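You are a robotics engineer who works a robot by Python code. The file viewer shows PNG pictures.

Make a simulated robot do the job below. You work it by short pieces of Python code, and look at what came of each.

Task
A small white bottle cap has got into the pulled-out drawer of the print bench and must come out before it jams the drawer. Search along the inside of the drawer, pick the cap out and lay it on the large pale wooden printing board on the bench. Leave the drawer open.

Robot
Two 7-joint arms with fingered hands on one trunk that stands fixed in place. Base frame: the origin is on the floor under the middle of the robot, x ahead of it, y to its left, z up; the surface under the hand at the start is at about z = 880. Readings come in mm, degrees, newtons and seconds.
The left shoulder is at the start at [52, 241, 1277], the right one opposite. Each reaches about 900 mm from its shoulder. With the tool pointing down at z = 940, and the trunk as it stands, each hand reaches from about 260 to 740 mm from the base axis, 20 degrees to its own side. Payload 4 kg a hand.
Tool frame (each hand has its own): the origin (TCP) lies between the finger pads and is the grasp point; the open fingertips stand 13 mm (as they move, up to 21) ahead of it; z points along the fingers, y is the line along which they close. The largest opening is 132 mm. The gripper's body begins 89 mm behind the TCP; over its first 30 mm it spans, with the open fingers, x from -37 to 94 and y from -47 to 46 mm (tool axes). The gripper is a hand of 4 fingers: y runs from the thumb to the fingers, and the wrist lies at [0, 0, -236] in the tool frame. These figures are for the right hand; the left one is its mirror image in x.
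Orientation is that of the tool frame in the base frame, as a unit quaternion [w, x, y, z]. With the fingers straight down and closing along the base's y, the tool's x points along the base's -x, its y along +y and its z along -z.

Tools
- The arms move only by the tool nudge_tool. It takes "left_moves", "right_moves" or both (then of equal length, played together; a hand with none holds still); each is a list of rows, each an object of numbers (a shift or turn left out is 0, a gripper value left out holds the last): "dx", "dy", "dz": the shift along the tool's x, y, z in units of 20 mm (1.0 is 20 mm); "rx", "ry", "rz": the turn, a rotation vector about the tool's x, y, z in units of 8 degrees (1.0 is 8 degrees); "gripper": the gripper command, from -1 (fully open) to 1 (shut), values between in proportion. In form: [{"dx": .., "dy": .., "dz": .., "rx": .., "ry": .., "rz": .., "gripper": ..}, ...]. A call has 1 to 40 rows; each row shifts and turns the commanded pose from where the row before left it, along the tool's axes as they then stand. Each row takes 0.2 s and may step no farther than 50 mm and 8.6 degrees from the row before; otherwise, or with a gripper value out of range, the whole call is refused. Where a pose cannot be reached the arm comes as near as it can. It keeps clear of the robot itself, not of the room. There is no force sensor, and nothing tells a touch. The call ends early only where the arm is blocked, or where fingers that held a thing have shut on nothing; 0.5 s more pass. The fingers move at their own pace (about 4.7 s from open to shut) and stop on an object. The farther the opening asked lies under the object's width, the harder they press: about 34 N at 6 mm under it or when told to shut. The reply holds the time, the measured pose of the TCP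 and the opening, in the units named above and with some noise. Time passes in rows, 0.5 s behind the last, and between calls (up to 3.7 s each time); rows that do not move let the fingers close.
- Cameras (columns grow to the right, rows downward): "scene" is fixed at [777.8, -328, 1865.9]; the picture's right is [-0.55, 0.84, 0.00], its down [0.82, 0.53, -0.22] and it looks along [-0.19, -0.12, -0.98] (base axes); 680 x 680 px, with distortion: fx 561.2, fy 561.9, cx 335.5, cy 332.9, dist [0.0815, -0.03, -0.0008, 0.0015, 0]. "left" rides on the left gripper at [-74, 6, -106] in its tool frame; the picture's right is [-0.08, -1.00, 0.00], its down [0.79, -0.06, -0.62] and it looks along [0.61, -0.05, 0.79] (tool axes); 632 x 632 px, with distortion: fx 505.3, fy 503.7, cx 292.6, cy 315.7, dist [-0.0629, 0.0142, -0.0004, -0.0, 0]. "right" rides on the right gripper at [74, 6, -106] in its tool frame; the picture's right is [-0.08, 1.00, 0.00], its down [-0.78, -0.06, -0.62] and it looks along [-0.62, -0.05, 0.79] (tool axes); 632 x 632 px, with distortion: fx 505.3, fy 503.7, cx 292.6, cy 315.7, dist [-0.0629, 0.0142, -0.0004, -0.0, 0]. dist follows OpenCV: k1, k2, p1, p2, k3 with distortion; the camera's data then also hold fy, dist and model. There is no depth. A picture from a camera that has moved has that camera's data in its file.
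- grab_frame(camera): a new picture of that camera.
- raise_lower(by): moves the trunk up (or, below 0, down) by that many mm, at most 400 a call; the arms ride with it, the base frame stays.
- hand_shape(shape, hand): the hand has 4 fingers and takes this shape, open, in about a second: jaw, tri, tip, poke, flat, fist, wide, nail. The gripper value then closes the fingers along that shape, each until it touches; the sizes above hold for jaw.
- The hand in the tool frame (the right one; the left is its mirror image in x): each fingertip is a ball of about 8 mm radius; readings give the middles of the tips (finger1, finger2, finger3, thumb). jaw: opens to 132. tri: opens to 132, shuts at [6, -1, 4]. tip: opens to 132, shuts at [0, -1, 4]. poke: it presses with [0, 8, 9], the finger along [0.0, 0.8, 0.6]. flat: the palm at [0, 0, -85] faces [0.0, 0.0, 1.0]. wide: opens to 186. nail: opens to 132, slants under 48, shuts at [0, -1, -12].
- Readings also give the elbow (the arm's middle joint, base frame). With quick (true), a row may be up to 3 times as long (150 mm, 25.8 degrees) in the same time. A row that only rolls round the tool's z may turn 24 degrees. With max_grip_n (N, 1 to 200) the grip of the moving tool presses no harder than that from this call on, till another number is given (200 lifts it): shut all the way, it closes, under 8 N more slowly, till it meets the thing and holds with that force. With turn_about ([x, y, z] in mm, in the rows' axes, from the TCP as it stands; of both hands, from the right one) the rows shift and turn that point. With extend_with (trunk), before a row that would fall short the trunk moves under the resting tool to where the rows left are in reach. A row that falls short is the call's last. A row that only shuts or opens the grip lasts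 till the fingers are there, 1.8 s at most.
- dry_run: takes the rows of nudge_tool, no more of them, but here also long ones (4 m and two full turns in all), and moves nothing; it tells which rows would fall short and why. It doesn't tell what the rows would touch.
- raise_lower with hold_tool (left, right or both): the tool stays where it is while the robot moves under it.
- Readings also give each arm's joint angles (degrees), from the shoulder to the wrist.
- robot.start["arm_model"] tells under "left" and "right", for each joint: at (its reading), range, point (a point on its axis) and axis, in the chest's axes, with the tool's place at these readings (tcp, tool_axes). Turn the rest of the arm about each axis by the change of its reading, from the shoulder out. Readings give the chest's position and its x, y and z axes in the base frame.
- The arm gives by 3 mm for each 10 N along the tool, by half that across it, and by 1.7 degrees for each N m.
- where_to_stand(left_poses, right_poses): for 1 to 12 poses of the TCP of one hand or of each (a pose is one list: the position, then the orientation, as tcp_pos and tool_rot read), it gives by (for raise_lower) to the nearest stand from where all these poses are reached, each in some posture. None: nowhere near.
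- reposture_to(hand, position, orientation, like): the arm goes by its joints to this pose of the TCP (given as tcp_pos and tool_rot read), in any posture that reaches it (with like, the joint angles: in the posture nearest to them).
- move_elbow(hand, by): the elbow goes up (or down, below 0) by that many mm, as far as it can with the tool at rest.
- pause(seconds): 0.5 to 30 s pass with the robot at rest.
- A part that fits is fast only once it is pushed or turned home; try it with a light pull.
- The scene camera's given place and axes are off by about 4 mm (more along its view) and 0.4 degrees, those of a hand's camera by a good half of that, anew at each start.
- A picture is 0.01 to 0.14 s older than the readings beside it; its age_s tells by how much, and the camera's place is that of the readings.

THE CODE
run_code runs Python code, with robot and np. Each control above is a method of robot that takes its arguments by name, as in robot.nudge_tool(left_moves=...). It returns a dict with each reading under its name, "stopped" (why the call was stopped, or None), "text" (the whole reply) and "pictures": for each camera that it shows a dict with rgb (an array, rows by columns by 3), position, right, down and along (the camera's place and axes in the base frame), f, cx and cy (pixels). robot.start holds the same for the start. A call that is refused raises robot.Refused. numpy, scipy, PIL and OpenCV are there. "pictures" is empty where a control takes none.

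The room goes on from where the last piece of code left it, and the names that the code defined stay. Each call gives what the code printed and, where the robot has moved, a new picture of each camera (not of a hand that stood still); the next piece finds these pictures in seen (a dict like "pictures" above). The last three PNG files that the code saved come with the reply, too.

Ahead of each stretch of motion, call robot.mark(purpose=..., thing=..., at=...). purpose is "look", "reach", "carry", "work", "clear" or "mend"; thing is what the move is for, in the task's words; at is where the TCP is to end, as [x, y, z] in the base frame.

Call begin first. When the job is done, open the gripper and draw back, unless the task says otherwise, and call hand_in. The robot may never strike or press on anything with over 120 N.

Request:
begin()

```text
The code runs in /workdir/runs/start0.
t: 0.0
left_tcp_pos: [527.7, -53.4, 1062.8]
left_tool_rot: [0.0, 0.0, 1.0, 0.0]
left_grip_width: 131.8
left_shape: jaw
left_fingertips: [[-23.1, 73.9, 5.1], [-0.1, 73.6, 4.7], [22.8, 73.9, 5.0], [0.3, -76.5, 4.5]]
left_joint angles: [102.7, 3.0, 76.1, 75.1, 105.4, 80.7, -20.7]
left_elbow: [389.5, 234.2, 1341.7]
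right_tcp_pos: [338.4, -413.7, 1114.7]
right_tool_rot: [-0.001, 0.0, 1.0, 0.001]
right_grip_width: 132.1
right_shape: jaw
right_fingertips: [[22.7, 73.9, 5.2], [-0.7, 74.1, 5.2], [-22.3, 74.8, 5.0], [0.6, -74.3, 4.4]]
right_joint angles: [144.6, -16.3, -50.5, 128.5, -129.3, 50.3, 11.5]
right_elbow: [266.3, -167.4, 1538.4]
trunk travel left (down, up): [-288.0, 63.0]
chest position: [32.9, -0.2, 1277.5]
chest axes: [[1.0, 0.0, -0.0074], [0.0, 1.0, 0.0], [0.0074, 0.0, 1.0]]
at 0 s; pictures: scene, right, left
```

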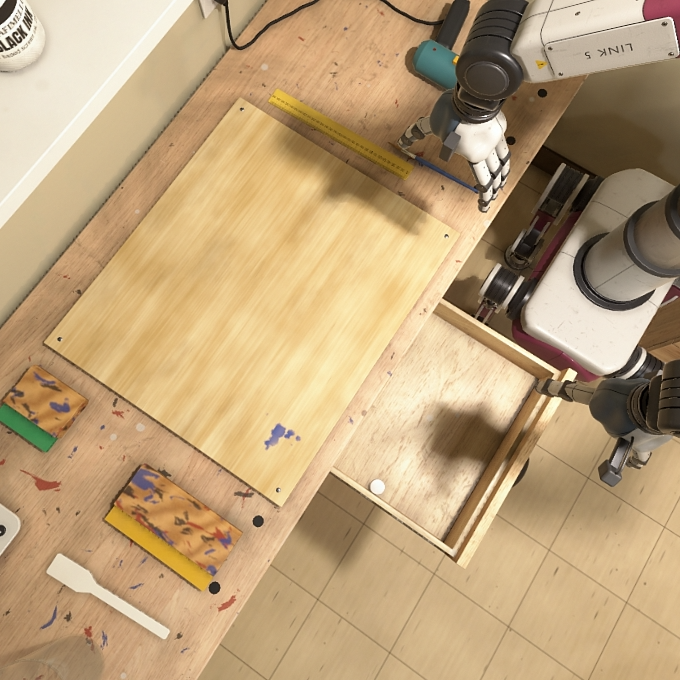

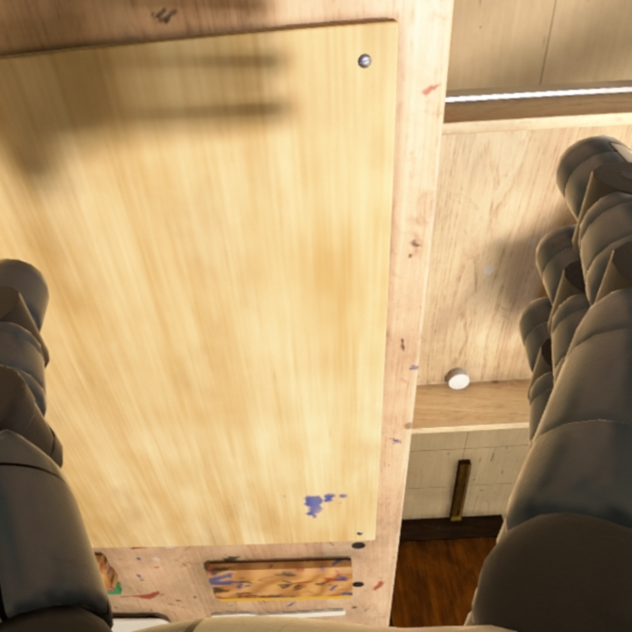

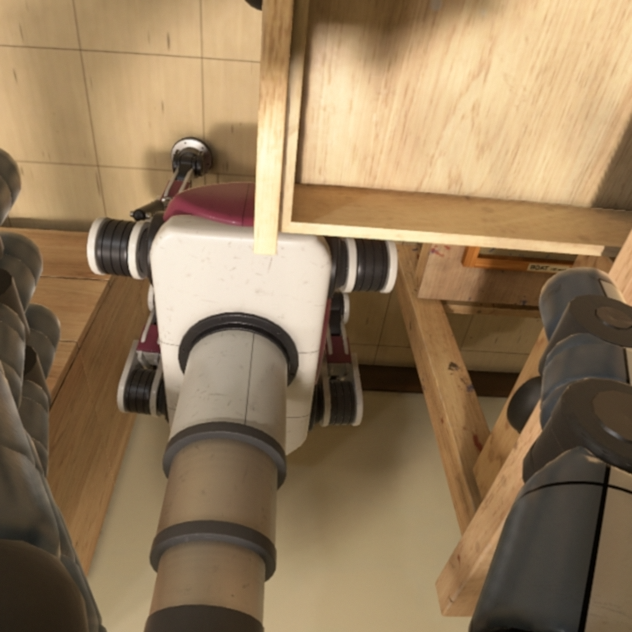

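```python
import numpy as np, cv2
from PIL import Image
S=robot.start
print(S.keys())
P=S['pictures']
for k,v in P.items():
    print(k,{a:(b if a!='rgb' else b.shape) for a,b in v.items()})
print(S['arm_model'])
def up(pic,box,s,name):
    im=Image.fromarray(pic['rgb']).crop(box); im=im.resize((im.width*s,im.height*s),Image.BICUBIC); im.save(name)
up(P['scene'],(310,280,600,590),3,'a.png')
up(P['right'],(380,320,560,470),6,'b.png')
```

```text
dict_keys(['stopped', 'text', 't', 'left_tcp_pos', 'left_tool_rot', 'left_grip_width', 'left_shape', 'left_fingertips', 'left_joint angles', 'left_elbow', 'right_tcp_pos', 'right_tool_rot', 'right_grip_width', 'right_shape', 'right_fingertips', 'right_joint angles', 'right_elbow', 'trunk travel left (down, up)', 'chest position', 'chest axes', 'pictures', 'arm_model'])
scene {'position': array([ 777.8, -328. , 1865.9]), 'right': array([-0.5469,  0.8372,  0.    ]), 'down': array([ 0.8164,  0.5333, -0.2216]), 'along': array([-0.1855, -0.1212, -0.9751]), 'f': 561.2, 'cx': 335.5, 'cy': 332.9, 'fy': 561.9, 'dist': array([ 0.0815, -0.03  , -0.0008,  0.0015,  0.    ]), 'model': 'radial', 'age_s': 0.088, 'rgb': (680, 680, 3)}
right {'position': array([ 264.2, -407.5, 1220. ]), 'right': array([7.84e-02, 9.97e-01, 1.00e-04]), 'down': array([ 0.7865, -0.0619,  0.6145]), 'along': array([ 0.6126, -0.0481, -0.7889]), 'f': 505.3, 'cx': 292.6, 'cy': 315.7, 'fy': 503.7, 'dist': array([-0.0629,  0.0142, -0.0004, -0.    ,  0.    ]), 'model': 'radial', 'age_s': 0.041, 'rgb': (632, 632, 3)}
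left {'position': array([ 601.9,  -49.7, 1168.6]), 'right': array([ 7.650e-02, -9.971e-01,  3.000e-04]), 'down': array([-0.7841, -0.06  ,  0.6178]), 'along': array([-0.6159, -0.0475, -0.7864]), 'f': 505.3, 'cx': 292.6, 'cy': 315.7, 'fy': 503.7, 'dist': array([-0.0629,  0.0142, -0.0004, -0.    ,  0.    ]), 'model': 'radial', 'age_s': 0.037, 'rgb': (632, 632, 3)}
{'left': {'at': [102.66, 3.01, 76.1, 75.08, 105.39, 80.67, -20.67], 'range': [[-66.0, 170.0], [-23.0, 147.0], [-147.0, 147.0], [2.0, 144.0], [-164.0, 164.0], [-115.0, 115.0], [-172.0, 172.0]], 'point': [[20.0, 170.2, 0.0], [20.0, 241.2, 0.0], [120.3, 246.6, 22.5], [357.5, 229.7, 68.3], [420.8, 145.3, 60.3], [496.2, -53.6, 26.0], [496.6, -53.6, -29.0]], 'axis': [[0.0, -1.0, 0.0], [-0.2191, 0.0, 0.9757], [-0.9744, -0.0526, -0.2188], [0.2004, 0.24, -0.9499], [-0.3498, 0.9231, 0.1594], [0.9355, 0.3533, 0.0072], [-0.0078, 0.0001, 1.0]], 'slides': [False, False, False, False, False, False, False], 'tcp': [498.0, -53.6, -210.4], 'tool_axes': [[-1.0, -0.0003, -0.0078], [-0.0003, 1.0, -0.0001], [0.0078, -0.0001, -1.0]]}, 'right': {'at': [144.61, -16.31, -50.54, 128.52, -129.33, 50.34, 11.54], 'range': [[-66.0, 170.0], [-23.0, 147.0], [-147.0, 147.0], [2.0, 144.0], [-164.0, 164.0], [-115.0, 115.0], [-172.0, 172.0]], 'point': [[20.0, -170.2, 0.0], [20.0, -241.2, 0.0], [77.2, -212.3, 80.6], [230.4, -167.4, 262.7], [271.7, -251.3, 213.1], [305.7, -413.8, 75.9], [306.0, -413.8, 20.9]], 'axis': [[0.0, -1.0, 0.0], [0.8152, 0.0, -0.5791], [0.5558, 0.2807, 0.7824], [0.526, 0.61, -0.5926], [0.1574, -0.7546, -0.637], [0.9799, 0.1995, 0.0058], [0.006, -0.0003, -1.0]], 'slides': [False, False, False, False, False, False, False], 'tcp': [307.1, -413.9, -160.4], 'tool_axes': [[-1.0, 0.0006, -0.006], [0.0006, 1.0, -0.0003], [0.006, -0.0003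, -1.0]]}}
at 0 s; pictures: a.png, b.png
```

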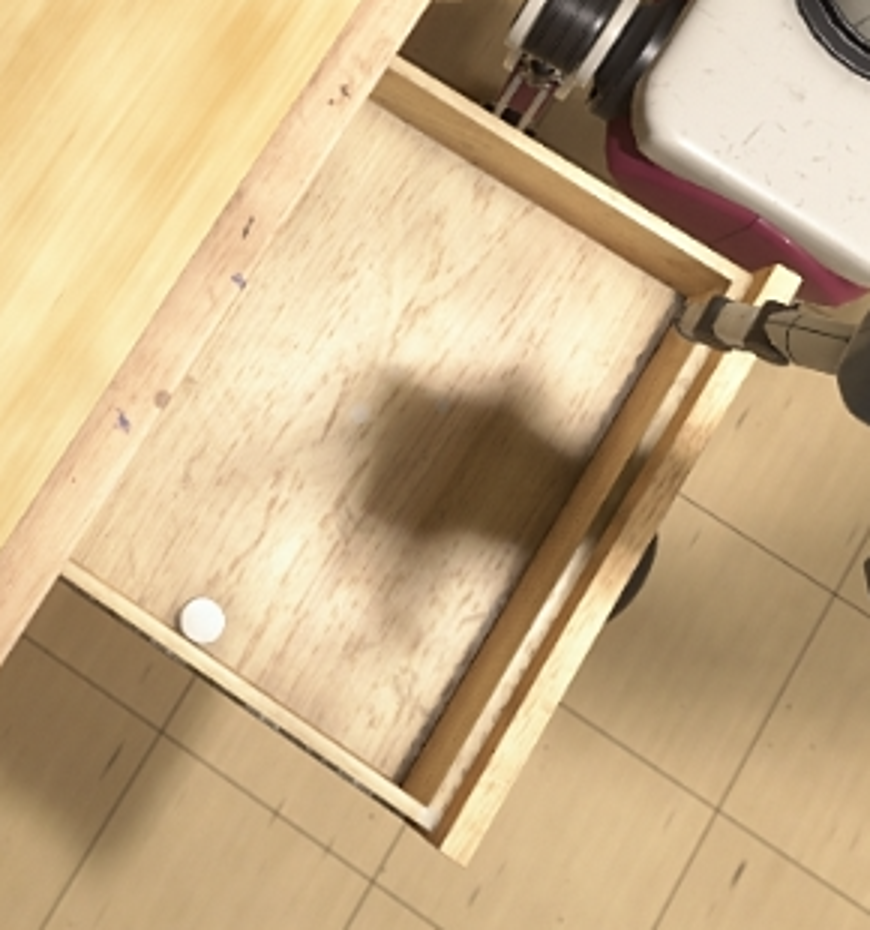

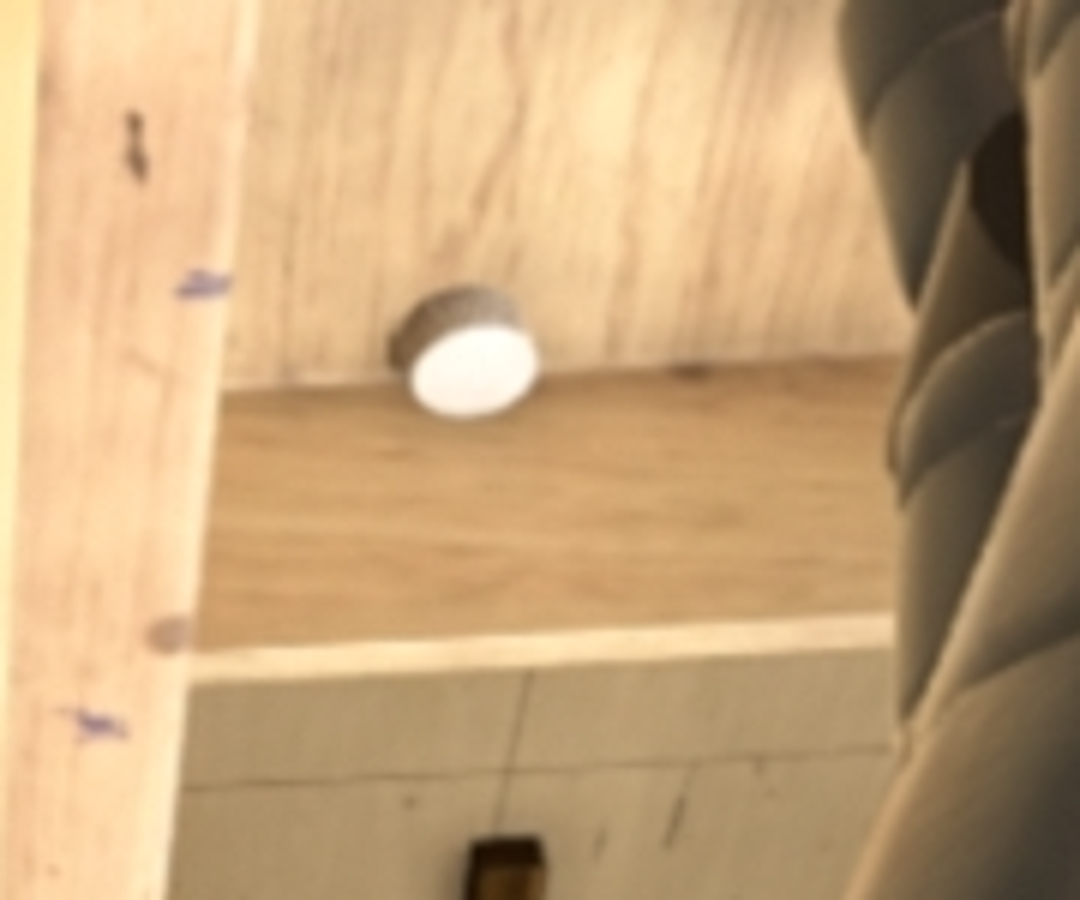

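```python
def ray(p,u,v):
    K=np.array([[p['f'],0,p['cx']],[0,p['fy'],p['cy']],[0,0,1.]])
    x,y=cv2.undistortPoints(np.array([[[u,v]]],float),K,np.array(p['dist'])).ravel()
    d=p['right']*x+p['down']*y+p['along']; return np.array(p['position'],float),d/np.linalg.norm(d)
def onz(p,u,v,z):
    o,d=ray(p,u,v); return o+d*(z-o[2])/d[2]
def tri(*obs):
    A=np.zeros((3,3));b=np.zeros(3);R=[]
    for p,u,v in obs:
        o,d=ray(p,u,v);M=np.eye(3)-np.outer(d,d);A+=M;b+=M@o;R.append((o,M))
    X=np.linalg.solve(A,b);return X.round(1),[round(float(np.linalg.norm(M@(X-o))),1) for o,M in R]
def proj(p,X):
    X=np.atleast_2d(np.array(X,float))-p['position']
    c=np.stack([X@p['right'],X@p['down'],X@p['along']],1)
    K=np.array([[p['f'],0,p['cx']],[0,p['fy'],p['cy']],[0,0,1.]])
    return cv2.projectPoints(c,np.zeros(3),np.zeros(3),K,np.array(p['dist']))[0].reshape(-1,2)
sc,ri,le=P['scene'],P['right'],P['left']
print('cap top',tri((sc,310+202.5/3-.5,280+620/3-.5),(ri,380+475/6-.5,320+370/6-.5)))
print('screw near',tri((sc,446.5,236),(ri,364,61)))
print('screw far',tri((sc,278,490),(ri,359.5,533.5)))
print('hole',tri((sc,258,521),(ri,358,545)))
print('ink',tri((sc,310+238/3-.5,280+280/3-.5),(ri,380+203/6-.5,320+286/6-.5)))
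print('ink',tri((sc,310+122/3-.5,280+421/3-.5),(ri,380+97/6-.5,320+722/6-.5)))
up(sc,(500,340,600,420),10,'a.png')
up(le,(230,160,630,290),3,'b.png')
up(sc,(320,450,480,580),7,'c.png')
```

```text
cap top (array([ 771.1, -228.2,  737.3]), [7.5, 7.5])
screw near (array([ 329.3, -374.1,  897. ]), [3.8, 3.8])
screw far (array([ 868.1, -376.8,  896.4]), [5.8, 5.8])
hole (array([ 927.8, -377.2,  880.8]), [6.2, 6.2])
ink (array([ 598.1, -326.5,  880.7]), [5.5, 5.5])
ink (array([ 704.8, -338.4,  880.5]), [6.3, 6.3])
at 0 s; pictures: a.png, b.png, c.png
```

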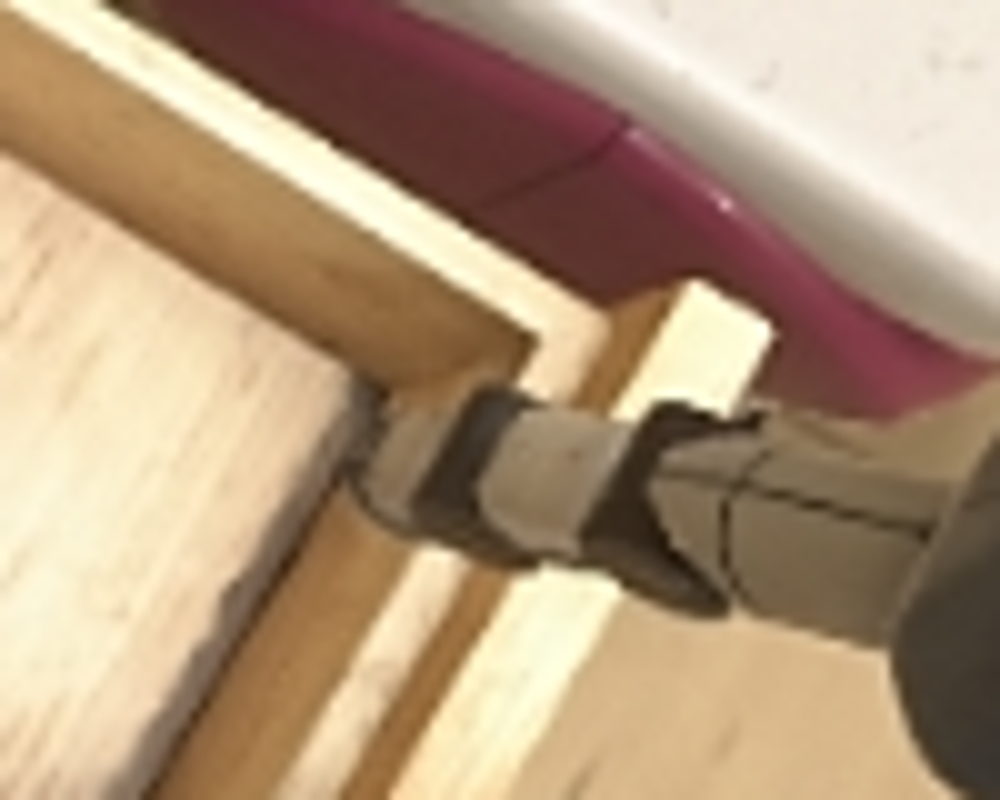

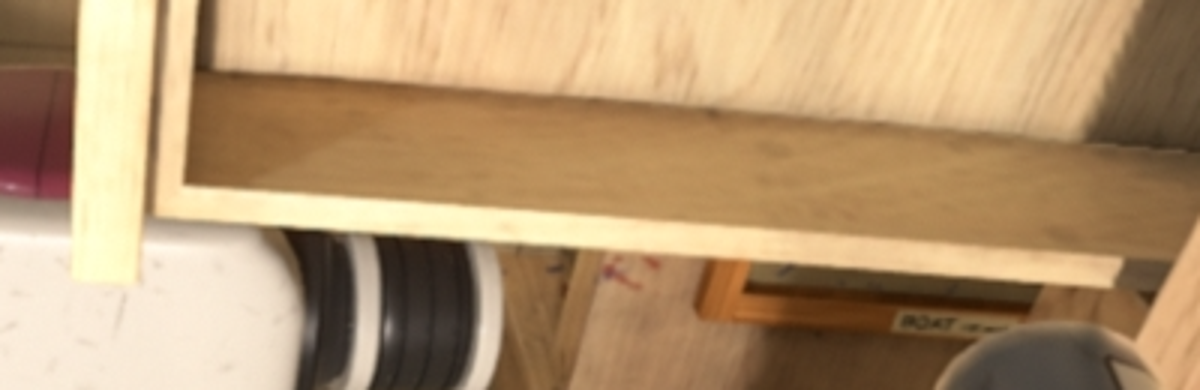

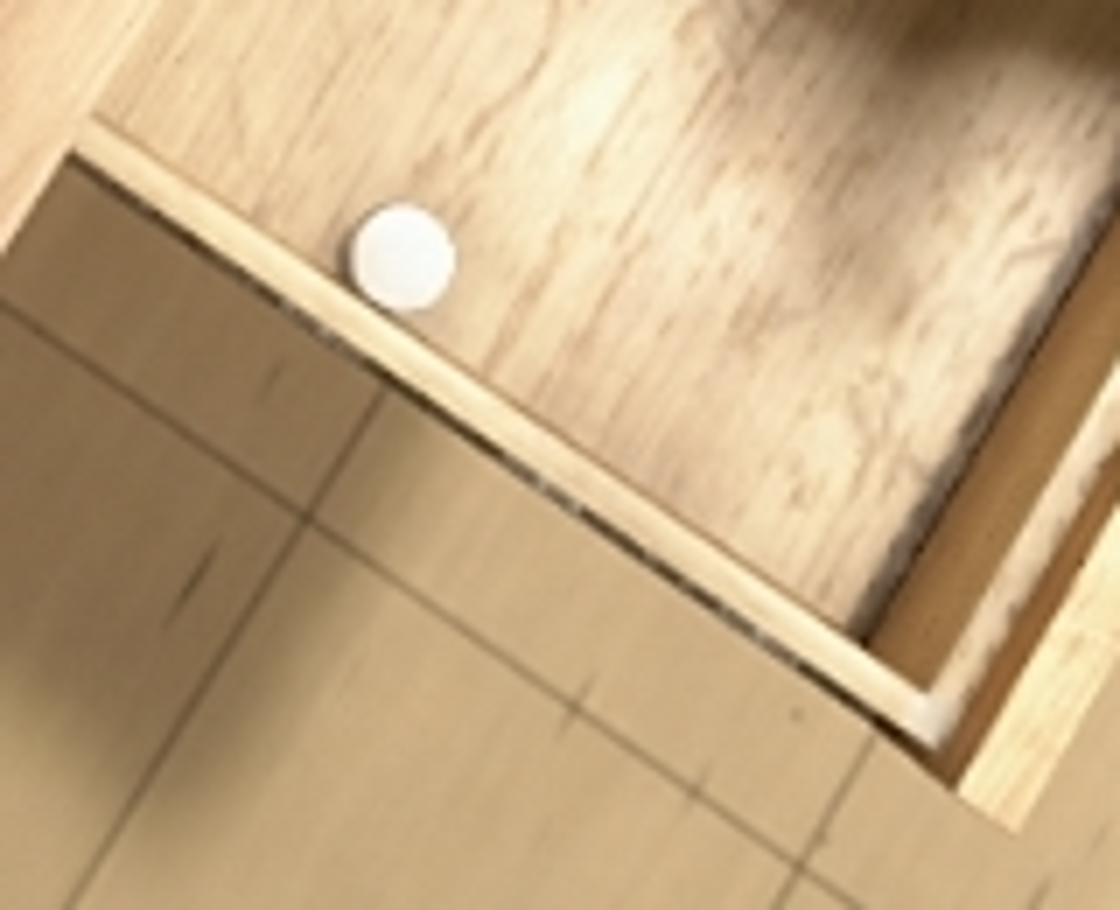

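```python
print('rim inner corner',tri((sc,500+53.7-.5,340+34-.5),(le,230+184/3-.5,160+184/3-.5)))
print('front corner a',tri((sc,500+69.2-.5,340+28-.5),(le,230+138/3-.5,160+283/3-.5)))
print('front corner b',tri((sc,500+77.5-.5,340+33-.5),(le,230+72/3-.5,160+280/3-.5)))
print('floor corner',tri((sc,500+38.8-.5,340+39-.5),(le,230+195/3-.5,160+70/3-.5)))
for z in (720,725,730):
    print(z,'far floor edge (right)',onz(ri,380+225/6-.5,320+393/6-.5,z).round(),onz(ri,380+890/6-.5,320+355/6-.5,z).round(), 'sc corner',onz(sc,320+865/7-.5,450+640/7-.5,z).round())
    print('   near floor edge (left)',onz(le,230+215/3-.5,160+71/3-.5,z).round(),onz(le,230+1085/3-.5,160+143/3-.5,z).round(),'sc',onz(sc,500-.5,340+15-.5,z).round(),onz(sc,310+370/3-.5,280+98/3-.5,z).round())
for z in (790,800,810,820):
    print(z,'far rim in (right)',onz(ri,380+195/6-.5,320+655/6-.5,z).round(),onz(ri,380+890/6-.5,320+616/6-.5,z).round(),'out',onz(ri,380+195/6-.5,320+684/6-.5,z).round(),'sc',onz(sc,320+95/7-.5,450+118/7-.5,z).round(),onz(sc,320+925/7-.5,450+692/7-.5,z).round())
    print('   near rim in (left)',onz(le,230+184/3-.5,160+184/3-.5,z).round(),onz(le,230+1118/3-.5,160+257/3-.5,z).round(),'ri',onz(ri,445,133,z).round(),onz(ri,625,125,z).round(),onz(ri,445,123,z).round())
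print('bench edge ri',[onz(ri,u,v,880).round() for u,v in [(452,5),(380+258/6,320),(380+170/6,470),(392,610)]])
print('bench edge sc',[onz(sc,u,v,880).round() for u,v in [(442,298),(330,471),(200,678),(583,80)]])
print('board sc',[onz(sc,u,v,895).round() for u,v in [(241,98),(459,234),(281,506),(44,343)]])
print('cap dia',np.linalg.norm(onz(sc,320+351/7,450+257/7,737)-onz(sc,320+456/7,450+257/7,737)),np.linalg.norm(onz(ri,380+411/6,320+375/6,737)-onz(ri,380+539/6,320+365/6,737)))
print('cap by ri',onz(ri,380+475/6-.5,320+370/6-.5,737),'by sc',onz(sc,320+403.5/7-.5,450+257/7-.5,737))
```

```text
rim inner corner (array([405.9, -65.8, 782.4]), [4.4, 4.4])
front corner a (array([392. , -54.9, 815.3]), [4.3, 4.3])
front corner b (array([392.3, -37.7, 816.3]), [4.7, 4.7])
floor corner (array([405.5, -68.2, 703.5]), [3.3, 3.3])
720 far floor edge (right) [ 790. -273.  720.] [ 791. -116.  720.] sc corner [788. -76. 720.]
   near floor edge (left) [409. -73. 720.] [ 409. -360.  720.] sc [ 413. -163.  720.] [ 410. -323.  720.]
725 far floor edge (right) [ 785. -274.  725.] [ 786. -119.  725.] sc corner [788. -77. 725.]
   near floor edge (left) [412. -72. 725.] [ 411. -356.  725.] sc [ 415. -163.  725.] [ 412. -323.  725.]
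730 far floor edge (right) [ 780. -275.  730.] [ 781. -121.  730.] sc corner [788. -78. 730.]
   near floor edge (left) [414. -72. 730.] [ 413. -353.  730.] sc [ 416. -164.  730.] [ 414. -323.  730.]
790 far rim in (right) [ 799. -292.  790.] [ 800. -139.  790.] out [ 809. -291.  790.] sc [ 788. -327.  790.] [790. -73. 790.]
   near rim in (left) [406. -63. 790.] [ 405. -337.  790.] ri [ 411. -289.  790.] [ 414. -134.  790.] [ 403. -290.  790.]
800 far rim in (right) [ 787. -294.  800.] [ 788. -145.  800.] out [ 797. -294.  800.] sc [ 788. -327.  800.] [790. -75. 800.]
   near rim in (left) [411. -63. 800.] [ 410. -330.  800.] ri [ 408. -292.  800.] [ 410. -140.  800.] [ 400. -293.  800.]
810 far rim in (right) [ 774. -297.  810.] [ 775. -151.  810.] out [ 784. -296.  810.] sc [ 788. -327.  810.] [790. -78. 810.]
   near rim in (left) [416. -63. 810.] [ 415. -322.  810.] ri [ 405. -295.  810.] [ 407. -147.  810.] [ 396. -295.  810.]
820 far rim in (right) [ 762. -300.  820.] [ 763. -158.  820.] out [ 771. -299.  820.] sc [ 788. -327.  820.] [790. -80. 820.]
   near rim in (left) [421. -62. 820.] [ 420. -315.  820.] ri [ 401. -297.  820.] [ 403. -153.  820.] [ 393. -298.  820.]
bench edge ri [array([ 304., -317.,  880.]), array([ 542., -316.,  880.]), array([ 760., -315.,  880.]), array([1151., -314.,  880.])]
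bench edge sc [array([ 430., -324.,  880.]), array([ 797., -327.,  880.]), array([1162., -327.,  880.]), array([ -94., -323.,  880.])]
board sc [array([ 305., -855.,  895.]), array([ 314., -361.,  895.]), array([ 887., -364.,  895.]), array([ 885., -863.,  895.])]
cap dia 28.930248303206508 28.967823834822248
cap by ri [ 769.91167655 -220.63280426  737.        ] by sc [ 773.10536355 -235.17434269  737.        ]
at 0 s; pictures: none, as the robot has not moved
```

```python
from scipy.spatial.transform import Rotation as Ro
def q2R(q): return Ro.from_quat([q[1],q[2],q[3],q[0]])
def R2q(R): x,y,z,w=R.as_quat(); return [float(w),float(x),float(y),float(z)]
R0=q2R([0,0,1,0])
def ori(tilt,yaw): return Ro.from_euler('z',yaw,degrees=True)*Ro.from_euler('y',-tilt,degrees=True)*R0
print(ori(25,10).as_matrix().round(2))
for t in (20,25,30):
    q=R2q(ori(t,10))
    r=robot.where_to_stand(right_poses=[[771,-226,730]+q,[740,-226,850]+q,[700,-226,950]+q,[680,-480,905]+q])
    print(t,r['text'])
import inspect
print([m for m in dir(robot) if not m.startswith('_')])
```

```text
[[-0.89 -0.17  0.42]
 [-0.16  0.98  0.07]
 [-0.42  0.   -0.91]]
20 by: -200.0
25 by: -200.0
30 by: -200.0
['Refused', 'start']
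at 0 s; pictures: scene
```

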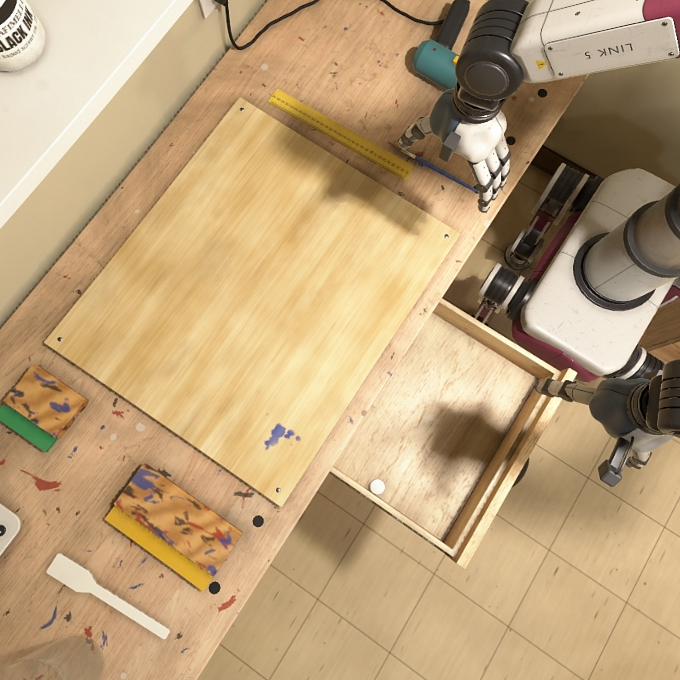

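```python
from scipy.spatial.transform import Slerp
def rows_from(p0,Ra,pts,Rs,gs=None):
    rows=[];p=np.array(p0,float);R=Ra
    for i,(q,Q) in enumerate(zip(pts,Rs)):
        d=R.inv().apply(np.array(q)-p)/20; r=(R.inv()*Q).as_rotvec(degrees=True)/8
        row=dict(dx=float(d[0]),dy=float(d[1]),dz=float(d[2]),rx=float(r[0]),ry=float(r[1]),rz=float(r[2]))
        if gs is not None: row['gripper']=float(gs[i])
        rows.append(row);p=np.array(q,float);R=Q
    return rows
def ease(n):
    w=np.minimum(np.minimum(np.arange(1,n+1),np.arange(n,0,-1))/2.5,1);return np.cumsum(w)/w.sum()
def line(st,p1,R1,n,g=None):
    p0=np.array(st['right_tcp_pos'],float);Ra=q2R(st['right_tool_rot']);s=ease(n);s[-1]=1
    sl=Slerp([0,1],Ro.concatenate([Ra,R1]))
    return rows_from(p0,Ra,[p0+(np.array(p1)-p0)*t for t in s],[sl(t) for t in s],None if g is None else [g]*n)
RG=ori(25,7); zt=RG.apply([0,0,1])
cap=np.array([770,-224,730.])
pre=cap-zt*160
print(pre)
rows=line(S,pre+[0,0,200],RG,13,g=0.24)
print(robot.dry_run(right_moves=rows)['text'])
```

```text
[ 702.88509931 -232.24067361  875.00924593]
every row is in reach
right fingertips at the last pose, as now bent (base frame): [[675.0, -162.0, 1060.0], [695.0, -159.0, 1069.0], [716.0, -156.0, 1079.0], [713.0, -307.0, 1071.0]]
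at 0 s; pictures: scene
```

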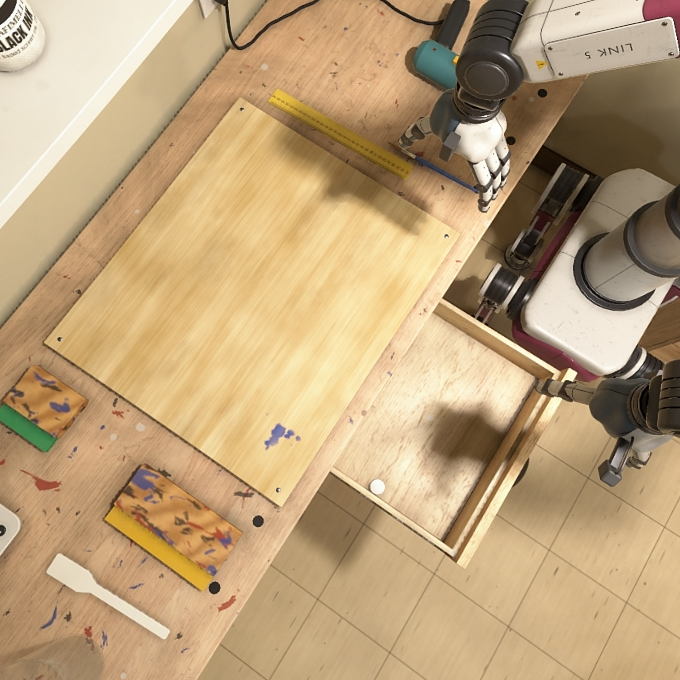

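```python
robot.mark(purpose='reach',thing='white bottle cap',at=[float(v) for v in pre+[0,0,200]])
st=robot.hand_shape(shape='tip',hand='right'); print(st['text'])
st=robot.nudge_tool(right_moves=line(st,pre+[0,0,200],RG,13,g=0.24)); print(st['text'])
```

```text
t: 0.9
left_tcp_pos: [527.6, -53.4, 1062.8]
left_tool_rot: [0.0, 0.0, 1.0, 0.0]
left_grip_width: 131.8
left_shape: jaw
left_fingertips: [[-23.1, 73.9, 5.1], [-0.1, 73.6, 4.7], [22.8, 73.9, 5.0], [0.3, -76.5, 4.5]]
left_joint angles: [102.7, 3.0, 76.1, 75.1, 105.4, 80.7, -20.7]
left_elbow: [389.5, 234.2, 1341.7]
right_tcp_pos: [338.4, -413.8, 1114.7]
right_tool_rot: [-0.001, 0.0, 1.0, 0.001]
right_grip_width: 132.2
right_shape: tip
right_fingertips: [[23.2, 98.9, -9.7], [-0.7, 74.1, 5.2], [-23.2, 99.9, -10.6], [0.6, -76.3, 4.0]]
right_joint angles: [144.6, -16.3, -50.5, 128.5, -129.3, 50.3, 11.5]
right_elbow: [266.3, -167.4, 1538.4]
trunk travel left (down, up): [-288.0, 63.0]
chest position: [32.9, -0.2, 1277.5]
chest axes: [[1.0, 0.0, -0.0074], [0.0, 1.0, 0.0], [0.0074, 0.0, 1.0]]
t: 3.9
left_tcp_pos: [527.8, -53.3, 1062.8]
left_tool_rot: [0.0, 0.0, 1.0, 0.0]
left_grip_width: 131.8
left_shape: jaw
left_fingertips: [[-23.1, 73.9, 5.1], [-0.1, 73.6, 4.7], [22.8, 73.9, 5.0], [0.3, -76.5, 4.5]]
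left_joint angles: [102.7, 3.0, 76.1, 75.1, 105.4, 80.7, -20.7]
left_elbow: [389.5, 234.2, 1341.7]
right_tcp_pos: [704.1, -234.2, 1071.7]
right_tool_rot: [0.212, -0.058, 0.975, 0.01]
right_grip_width: 50.7
right_shape: tip
right_fingertips: [[22.7, 100.8, -11.2], [-0.4, 33.0, 4.8], [-23.3, 100.3, -11.8], [0.8, -35.3, 4.3]]
right_joint angles: [125.1, -15.9, -23.1, 77.3, -126.3, 35.7, 47.6]
right_elbow: [342.2, -156.3, 1443.7]
right joints allow a turn about the tool's z of: [10.0, -240.0]
trunk travel left (down, up): [-288.0, 63.0]
chest position: [33.1, -0.2, 1277.5]
chest axes: [[1.0, 0.0, -0.0075], [0.0, 1.0, 0.0], [0.0075, 0.0, 1.0]]
at 4 s; pictures: scene, right
```

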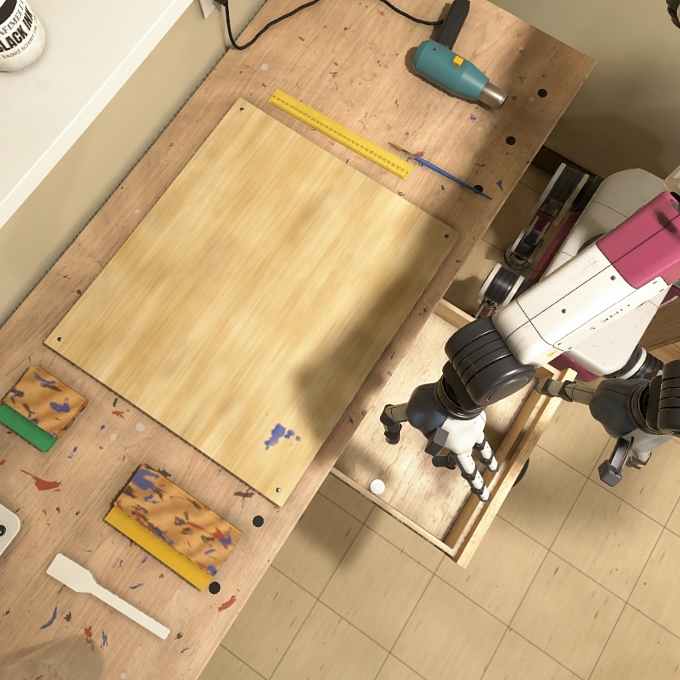

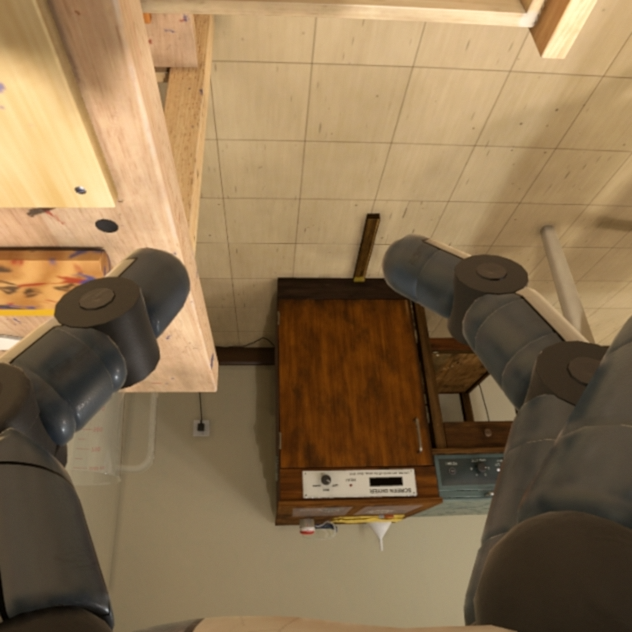

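```python
r1=seen['right'];s1=seen['scene'];st1=st
def tool_plane(p,st,u,v,x):
    o,d=ray(p,u,v);R=q2R(st['right_tool_rot']).inv();o=R.apply(o-np.array(st['right_tcp_pos']));d=R.apply(d)
    return (o+d*(x-o[0])/d[0]).round(1)
print('thumb tip',tool_plane(r1,st,158,280,0),'finger tip',tool_plane(r1,st,414,266,0))
print('thumb dip',tool_plane(r1,st,98,298,10),'pip',tool_plane(r1,st,-20,390,10),'f dip',tool_plane(r1,st,492,272,10),'f pip',tool_plane(r1,st,587,368,10))
print('scene thumb knuckle',tool_plane(s1,st,380,417,0),tool_plane(s1,st,385,407,0),'tip',tool_plane(s1,st,394,437,0))
print('bench edge r1',[onz(r1,u,v,880).round() for u,v in [(115,5),(160,170),(211,390)]])
print('screw',tri((ri,359.5,533.5),(r1,80.5,190)),'hole',tri((ri,358,545),(r1,107,226)))
print('screw',tri((sc,278,490),(r1,80.5,190)),'hole',tri((sc,258,521),(r1,107,226)))
print('front corner',tri((sc,320+1017/7-.5,450+832/7-.5),(r1,566,58)),tri((sc,320+957/7-.5,450+793/7-.5),(r1,542,57)))
print('rim outer',[onz(r1,u,v,799).round() for u,v in [(160,13),(530,27)]])
up(s1,(360,340,540,520),6,'a.png')
```

```text
thumb tip [  0.  -35.5   5.9] finger tip [ 0.  33.3  4.6]
thumb dip [ 10.  -42.6 -15.3] pip [ 10.  -57.3 -43.2] f dip [ 10.   46.1 -14.9] f pip [ 10.   53.1 -46. ]
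scene thumb knuckle [  0.  -74.1 -37.5] [  0.  -74.9 -66.1] tip [  0.  -44.   -6.1]
bench edge r1 [array([ 746., -317.,  880.]), array([ 865., -314.,  880.]), array([1343., -323.,  880.])]
screw (array([ 871.7, -370.6,  893.5]), [0.3, 0.3]) hole (array([ 934. , -370.8,  877.1]), [0.2, 0.2])
screw (array([ 871.7, -377.3,  891. ]), [6.1, 6.1]) hole (array([ 931.4, -377.2,  877.5]), [6.8, 6.8])
front corner (array([800.4, -42.6, 834.8]), [7.6, 7.6]) (array([801.3, -58.6, 833.2]), [7.4, 7.4])
rim outer [array([ 799., -311.,  799.]), array([799., -51., 799.])]
at 4 s; pictures: a.png
```

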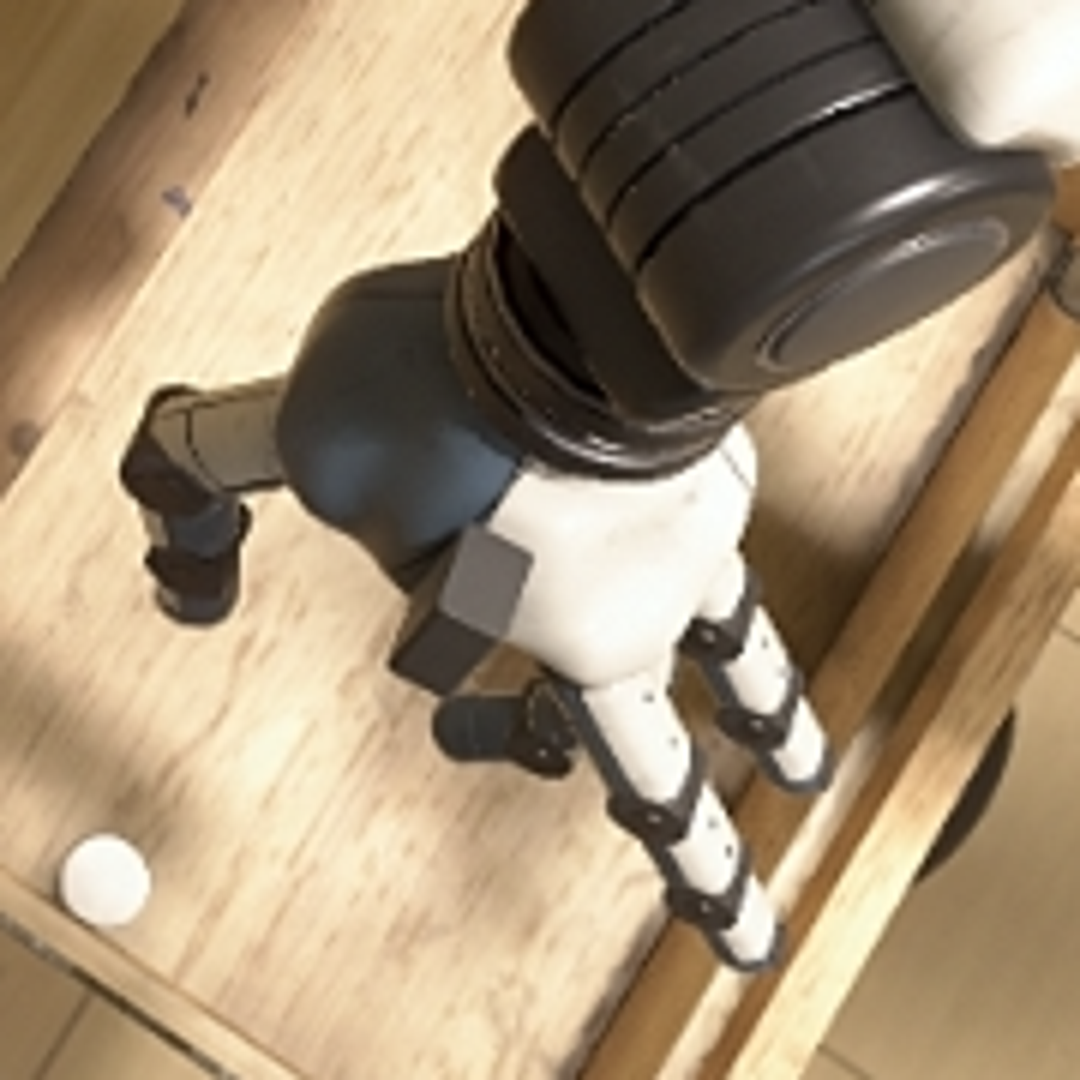

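```python
up(sc,(390,80,530,220),7,'a.png')
up(sc,(560,370,680,500),7,'b.png')
def tool_cam(p,st):
    R=q2R(st['right_tool_rot']).inv();q=dict(p)
    q['position']=R.apply(p['position']-np.array(st['right_tcp_pos']))
    for k in('right','down','along'):q[k]=R.apply(p[k])
    return q
for x in (-30,-40,-50,-60,-70):
    print(x,tool_plane(s1,st1,360+485/6,340+580/6,x),tool_plane(s1,st1,360+415/6,340+680/6,x))
```

```text
-30 [ -30.    -3.1 -111.3] [-30.   -1.3 -62.9]
-40 [ -40.    -6.  -127.7] [-40.   -4.2 -80.7]
-50 [ -50.    -8.9 -144.2] [-50.   -7.1 -98.5]
-60 [ -60.   -11.8 -160.6] [ -60.   -10.1 -116.3]
-70 [ -70.   -14.7 -177. ] [ -70.   -13.  -134.1]
at 4 s; pictures: a.png, b.png
```

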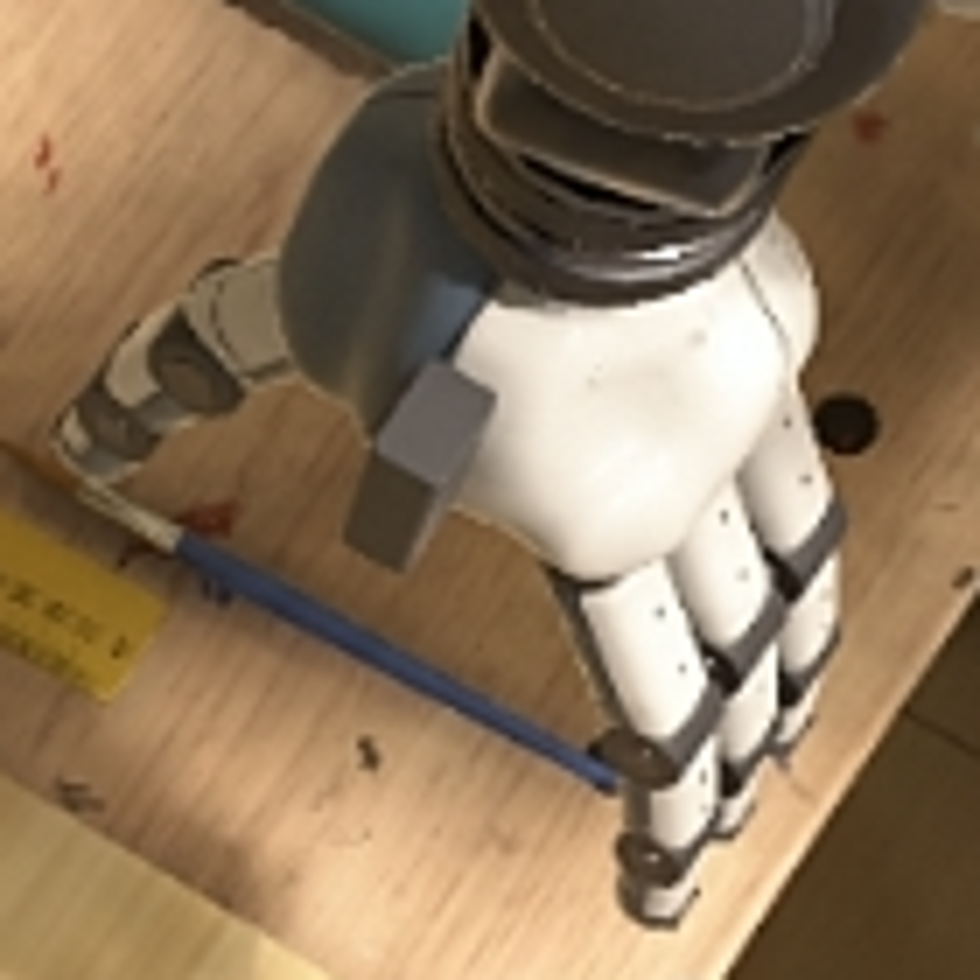

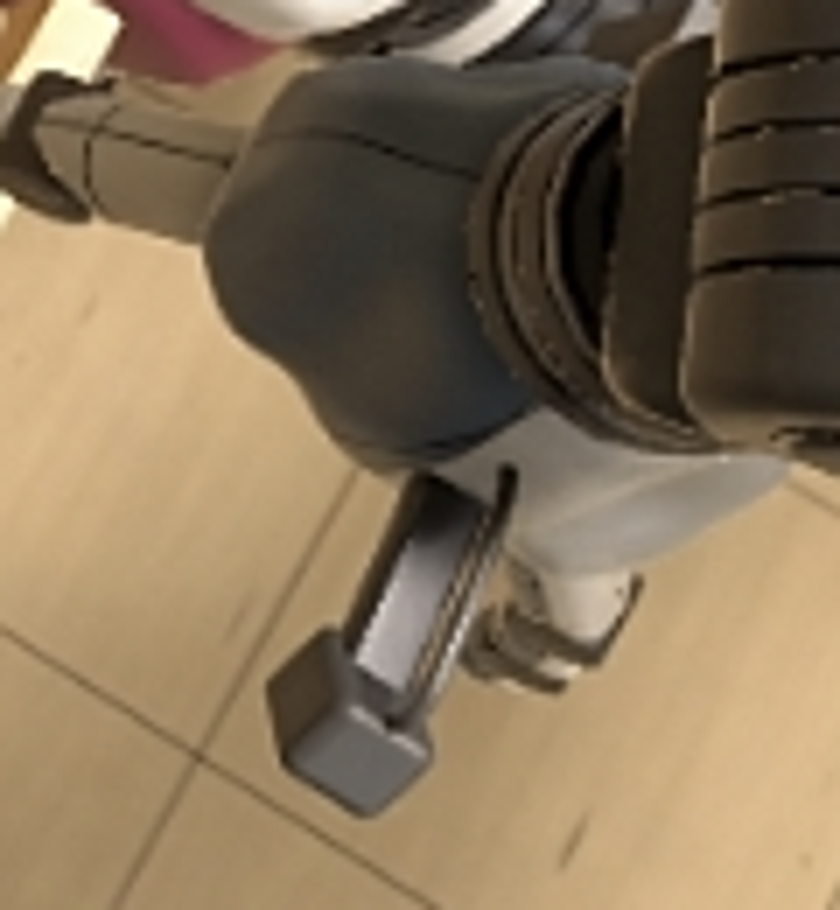

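```python
c0=tool_cam(sc,S);c1=tool_cam(s1,st1)
for a,b in [((390+435/7,80+420/7),(360+485/6,340+580/6)),((390+372/7,80+557/7),(360+415/6,340+680/6))]:
    X,e=tri((c0,*a),(c1,*b));print(X,e,(np.array([768,-222,735])+RG.apply(X)).round())
print('knuckle after lowering',(np.array(st['right_tcp_pos'])-[0,0,200]+RG.apply([0,-72,-45])).round(), (np.array(st['right_tcp_pos'])-[0,0,200]+RG.apply([0,-55,-110])).round())
```

```text
[ -37.2   -5.1 -122.1] [0.5, 0.5] [ 751. -229.  861.]
[-45.1  -5.6 -88.3] [0.8, 0.8] [ 772. -227.  834.]
knuckle after lowering [ 694. -308.  912.] [ 665. -294.  971.]
at 4 s; pictures: none, as the robot has not moved
```

```python
robot.mark(purpose='reach',thing='white bottle cap',at=[704.,-234.,872.])
st=robot.raise_lower(by=-200);print(st['text'])
```

```text
t: 6.9
left_tcp_pos: [527.2, -54.2, 864.6]
left_tool_rot: [0.002, -0.001, 1.0, 0.003]
left_grip_width: 131.8
left_shape: jaw
left_fingertips: [[-23.1, 73.9, 5.1], [-0.1, 73.6, 4.7], [22.8, 73.9, 5.0], [0.3, -76.5, 4.5]]
left_joint angles: [128.0, 7.3, 78.4, 97.2, 104.0, 79.2, -2.9]
left_elbow: [482.4, 258.4, 1155.5]
right_tcp_pos: [702.7, -233.7, 875.4]
right_tool_rot: [0.216, -0.059, 0.974, 0.01]
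right_grip_width: 50.7
right_shape: tip
right_fingertips: [[22.7, 100.8, -11.2], [-0.4, 33.0, 4.8], [-23.3, 100.3, -11.8], [0.8, -35.3, 4.3]]
right_joint angles: [163.6, -11.3, -10.2, 103.9, -125.2, 20.7, 36.3]
right_elbow: [387.2, -180.2, 1310.6]
trunk travel left (down, up): [-88.0, 263.0]
chest position: [130.7, 0.9, 1077.5]
chest axes: [[0.9227, 0.0, -0.3854], [0.0, 1.0, 0.0001], [0.3854, -0.0001, 0.9227]]
at 7 s; pictures: scene, right, left
```

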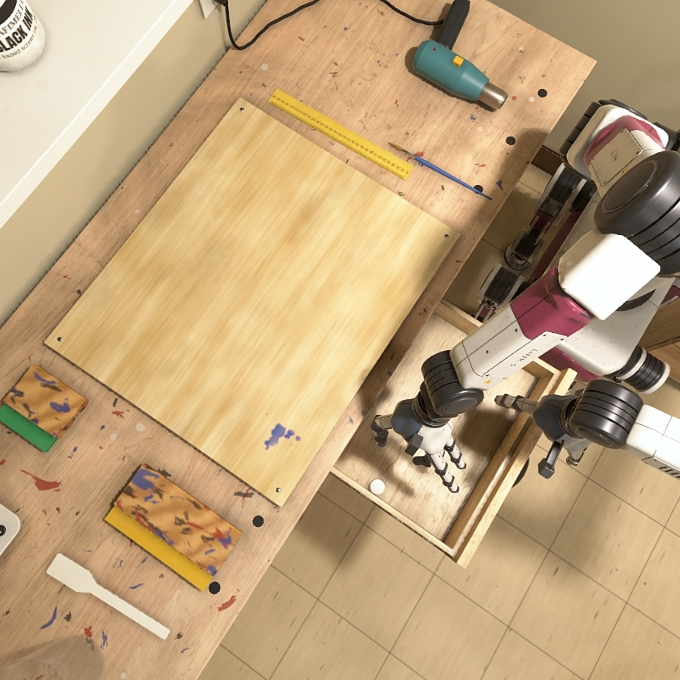

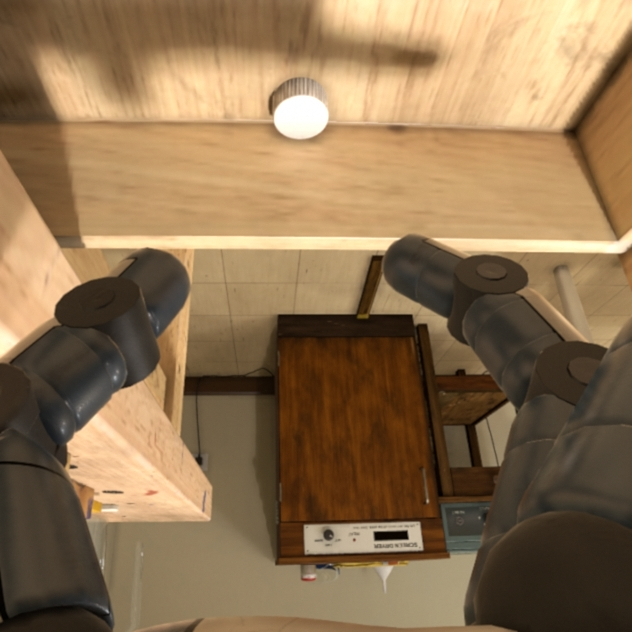

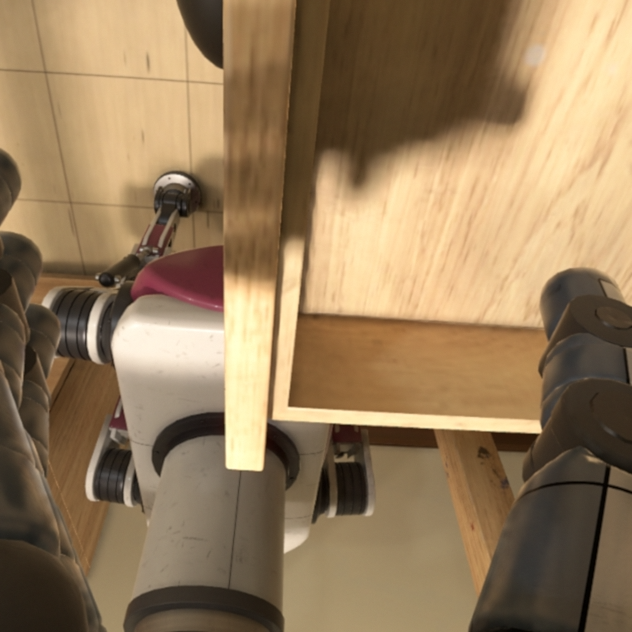

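```python
r2=seen['right'];s2=seen['scene'];l2=seen['left'];st2=st
def captop(p,u,v,w,thr=215):
    im=p['rgb'][v-w:v+w,u-w:u+w,2].astype(np.float32);k=6
    big=cv2.resize(im,None,fx=k,fy=k,interpolation=cv2.INTER_CUBIC)
    cs,_=cv2.findContours((big>thr).astype(np.uint8),cv2.RETR_EXTERNAL,cv2.CHAIN_APPROX_NONE)
    c=max(cs,key=cv2.contourArea).reshape(-1,2).astype(float);c=(c+.5)/k-.5+[u-w,v-w]
    return cv2.fitEllipse(c.astype(np.float32)),c
def circ(p,c,z):
    Q=np.array([onz(p,u,v,z)[:2] for u,v in c[::3]]);A=np.c_[2*Q,np.ones(len(Q))];s=np.linalg.lstsq(A,(Q**2).sum(1),rcond=None)[0]
    r=np.sqrt(s[2]+s[0]**2+s[1]**2);return s[:2].round(1),round(2*r,1),round(float(np.std(np.linalg.norm(Q-s[:2],axis=1))),2)
e2,k2=captop(r2,300,116,40,200);e0,k0=captop(ri,459,381,18,205);es,ks=captop(sc,377,486,14,215)
print(e2,e0,es)
for z in (728,732,735,738,742):print(z,circ(r2,k2,z),circ(ri,k0,z),circ(sc,ks,z))
for z in (716,720,724):print(z,'floor edge',onz(r2,200,122,z).round(1),onz(r2,380,125,z).round(1),onz(r2,572,133,z).round(1),'cap foot near',onz(r2,300,77,z).round(1))
print('rim corner in',tri((r1,525,13),(r2,617,240)),'floor spot',tri((ri,380+690/6-.5,320+372/6-.5),(r2,397,127)))
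print('left: floor corner',tri((le,230+195/3-.5,160+70/3-.5),(l2,298,313)),'rim',tri((le,230+184/3-.5,160+184/3-.5),(l2,287,406)),'front',tri((le,230+138/3-.5,160+283/3-.5),(l2,263,470)))
print('rim in',[onz(r2,u,v,799).round(1) for u,v in [(120,236),(350,237),(600,240)]])
up(r2,(240,55,360,155),9,'a.png')
```

```text
((300.9577941894531, 116.20142364501953), (42.88988494873047, 54.5323486328125), 83.00370788574219) ((458.92645263671875, 381.060302734375), (13.008307456970215, 19.99378776550293), 73.74050903320312) ((377.3567810058594, 486.3388977050781), (13.393987655639648, 14.083596229553223), 164.53897094726562)
728 (array([ 775.6, -220. ]), np.float64(28.5), 0.14) (array([ 779.3, -216.8]), np.float64(26.8), 0.26) (array([ 773., -234.]), np.float64(26.1), 0.29)
732 (array([ 772.1, -220.3]), np.float64(27.9), 0.14) (array([ 775.1, -218.4]), np.float64(26.6), 0.26) (array([ 773. , -234.3]), np.float64(26.0), 0.28)
735 (array([ 769.5, -220.6]), np.float64(27.5), 0.14) (array([ 772. , -219.5]), np.float64(26.4), 0.26) (array([ 773. , -234.6]), np.float64(25.9), 0.28)
738 (array([ 766.8, -220.9]), np.float64(27.1), 0.14) (array([ 768.8, -220.7]), np.float64(26.2), 0.25) (array([ 773. , -234.8]), np.float64(25.9), 0.28)
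742 (array([ 763.3, -221.3]), np.float64(26.6), 0.13) (array([ 764.6, -222.2]), np.float64(26.0), 0.25) (array([ 773.1, -235.1]), np.float64(25.8), 0.28)
716 floor edge [ 790.7 -274.9  716. ] [ 790.3 -173.6  716. ] [791.2 -57.8 716. ] cap foot near [ 760.2 -221.   716. ]
720 floor edge [ 787.1 -274.3  720. ] [ 786.7 -174.8  720. ] [787.6 -61.  720. ] cap foot near [ 757.2 -221.3  720. ]
724 floor edge [ 783.5 -273.6  724. ] [ 783.1 -176.   724. ] [784.  -64.3 724. ] cap foot near [ 754.1 -221.7  724. ]
rim corner in (array([792.9, -55.1, 792.2]), [0.2, 0.2]) floor spot (array([ 769.7, -172.5,  741.1]), [0.9, 0.9])
left: floor corner (array([411.1, -66.7, 724.1]), [0.5, 0.5]) rim (array([411.5, -62.2, 801.4]), [0.8, 0.8]) front (array([396.5, -51.9, 829.3]), [0.3, 0.3])
rim in [array([ 784.1, -306.3,  799. ]), array([ 784. , -198.7,  799. ]), array([783.7, -72.5, 799. ])]
at 7 s; pictures: a.png
```

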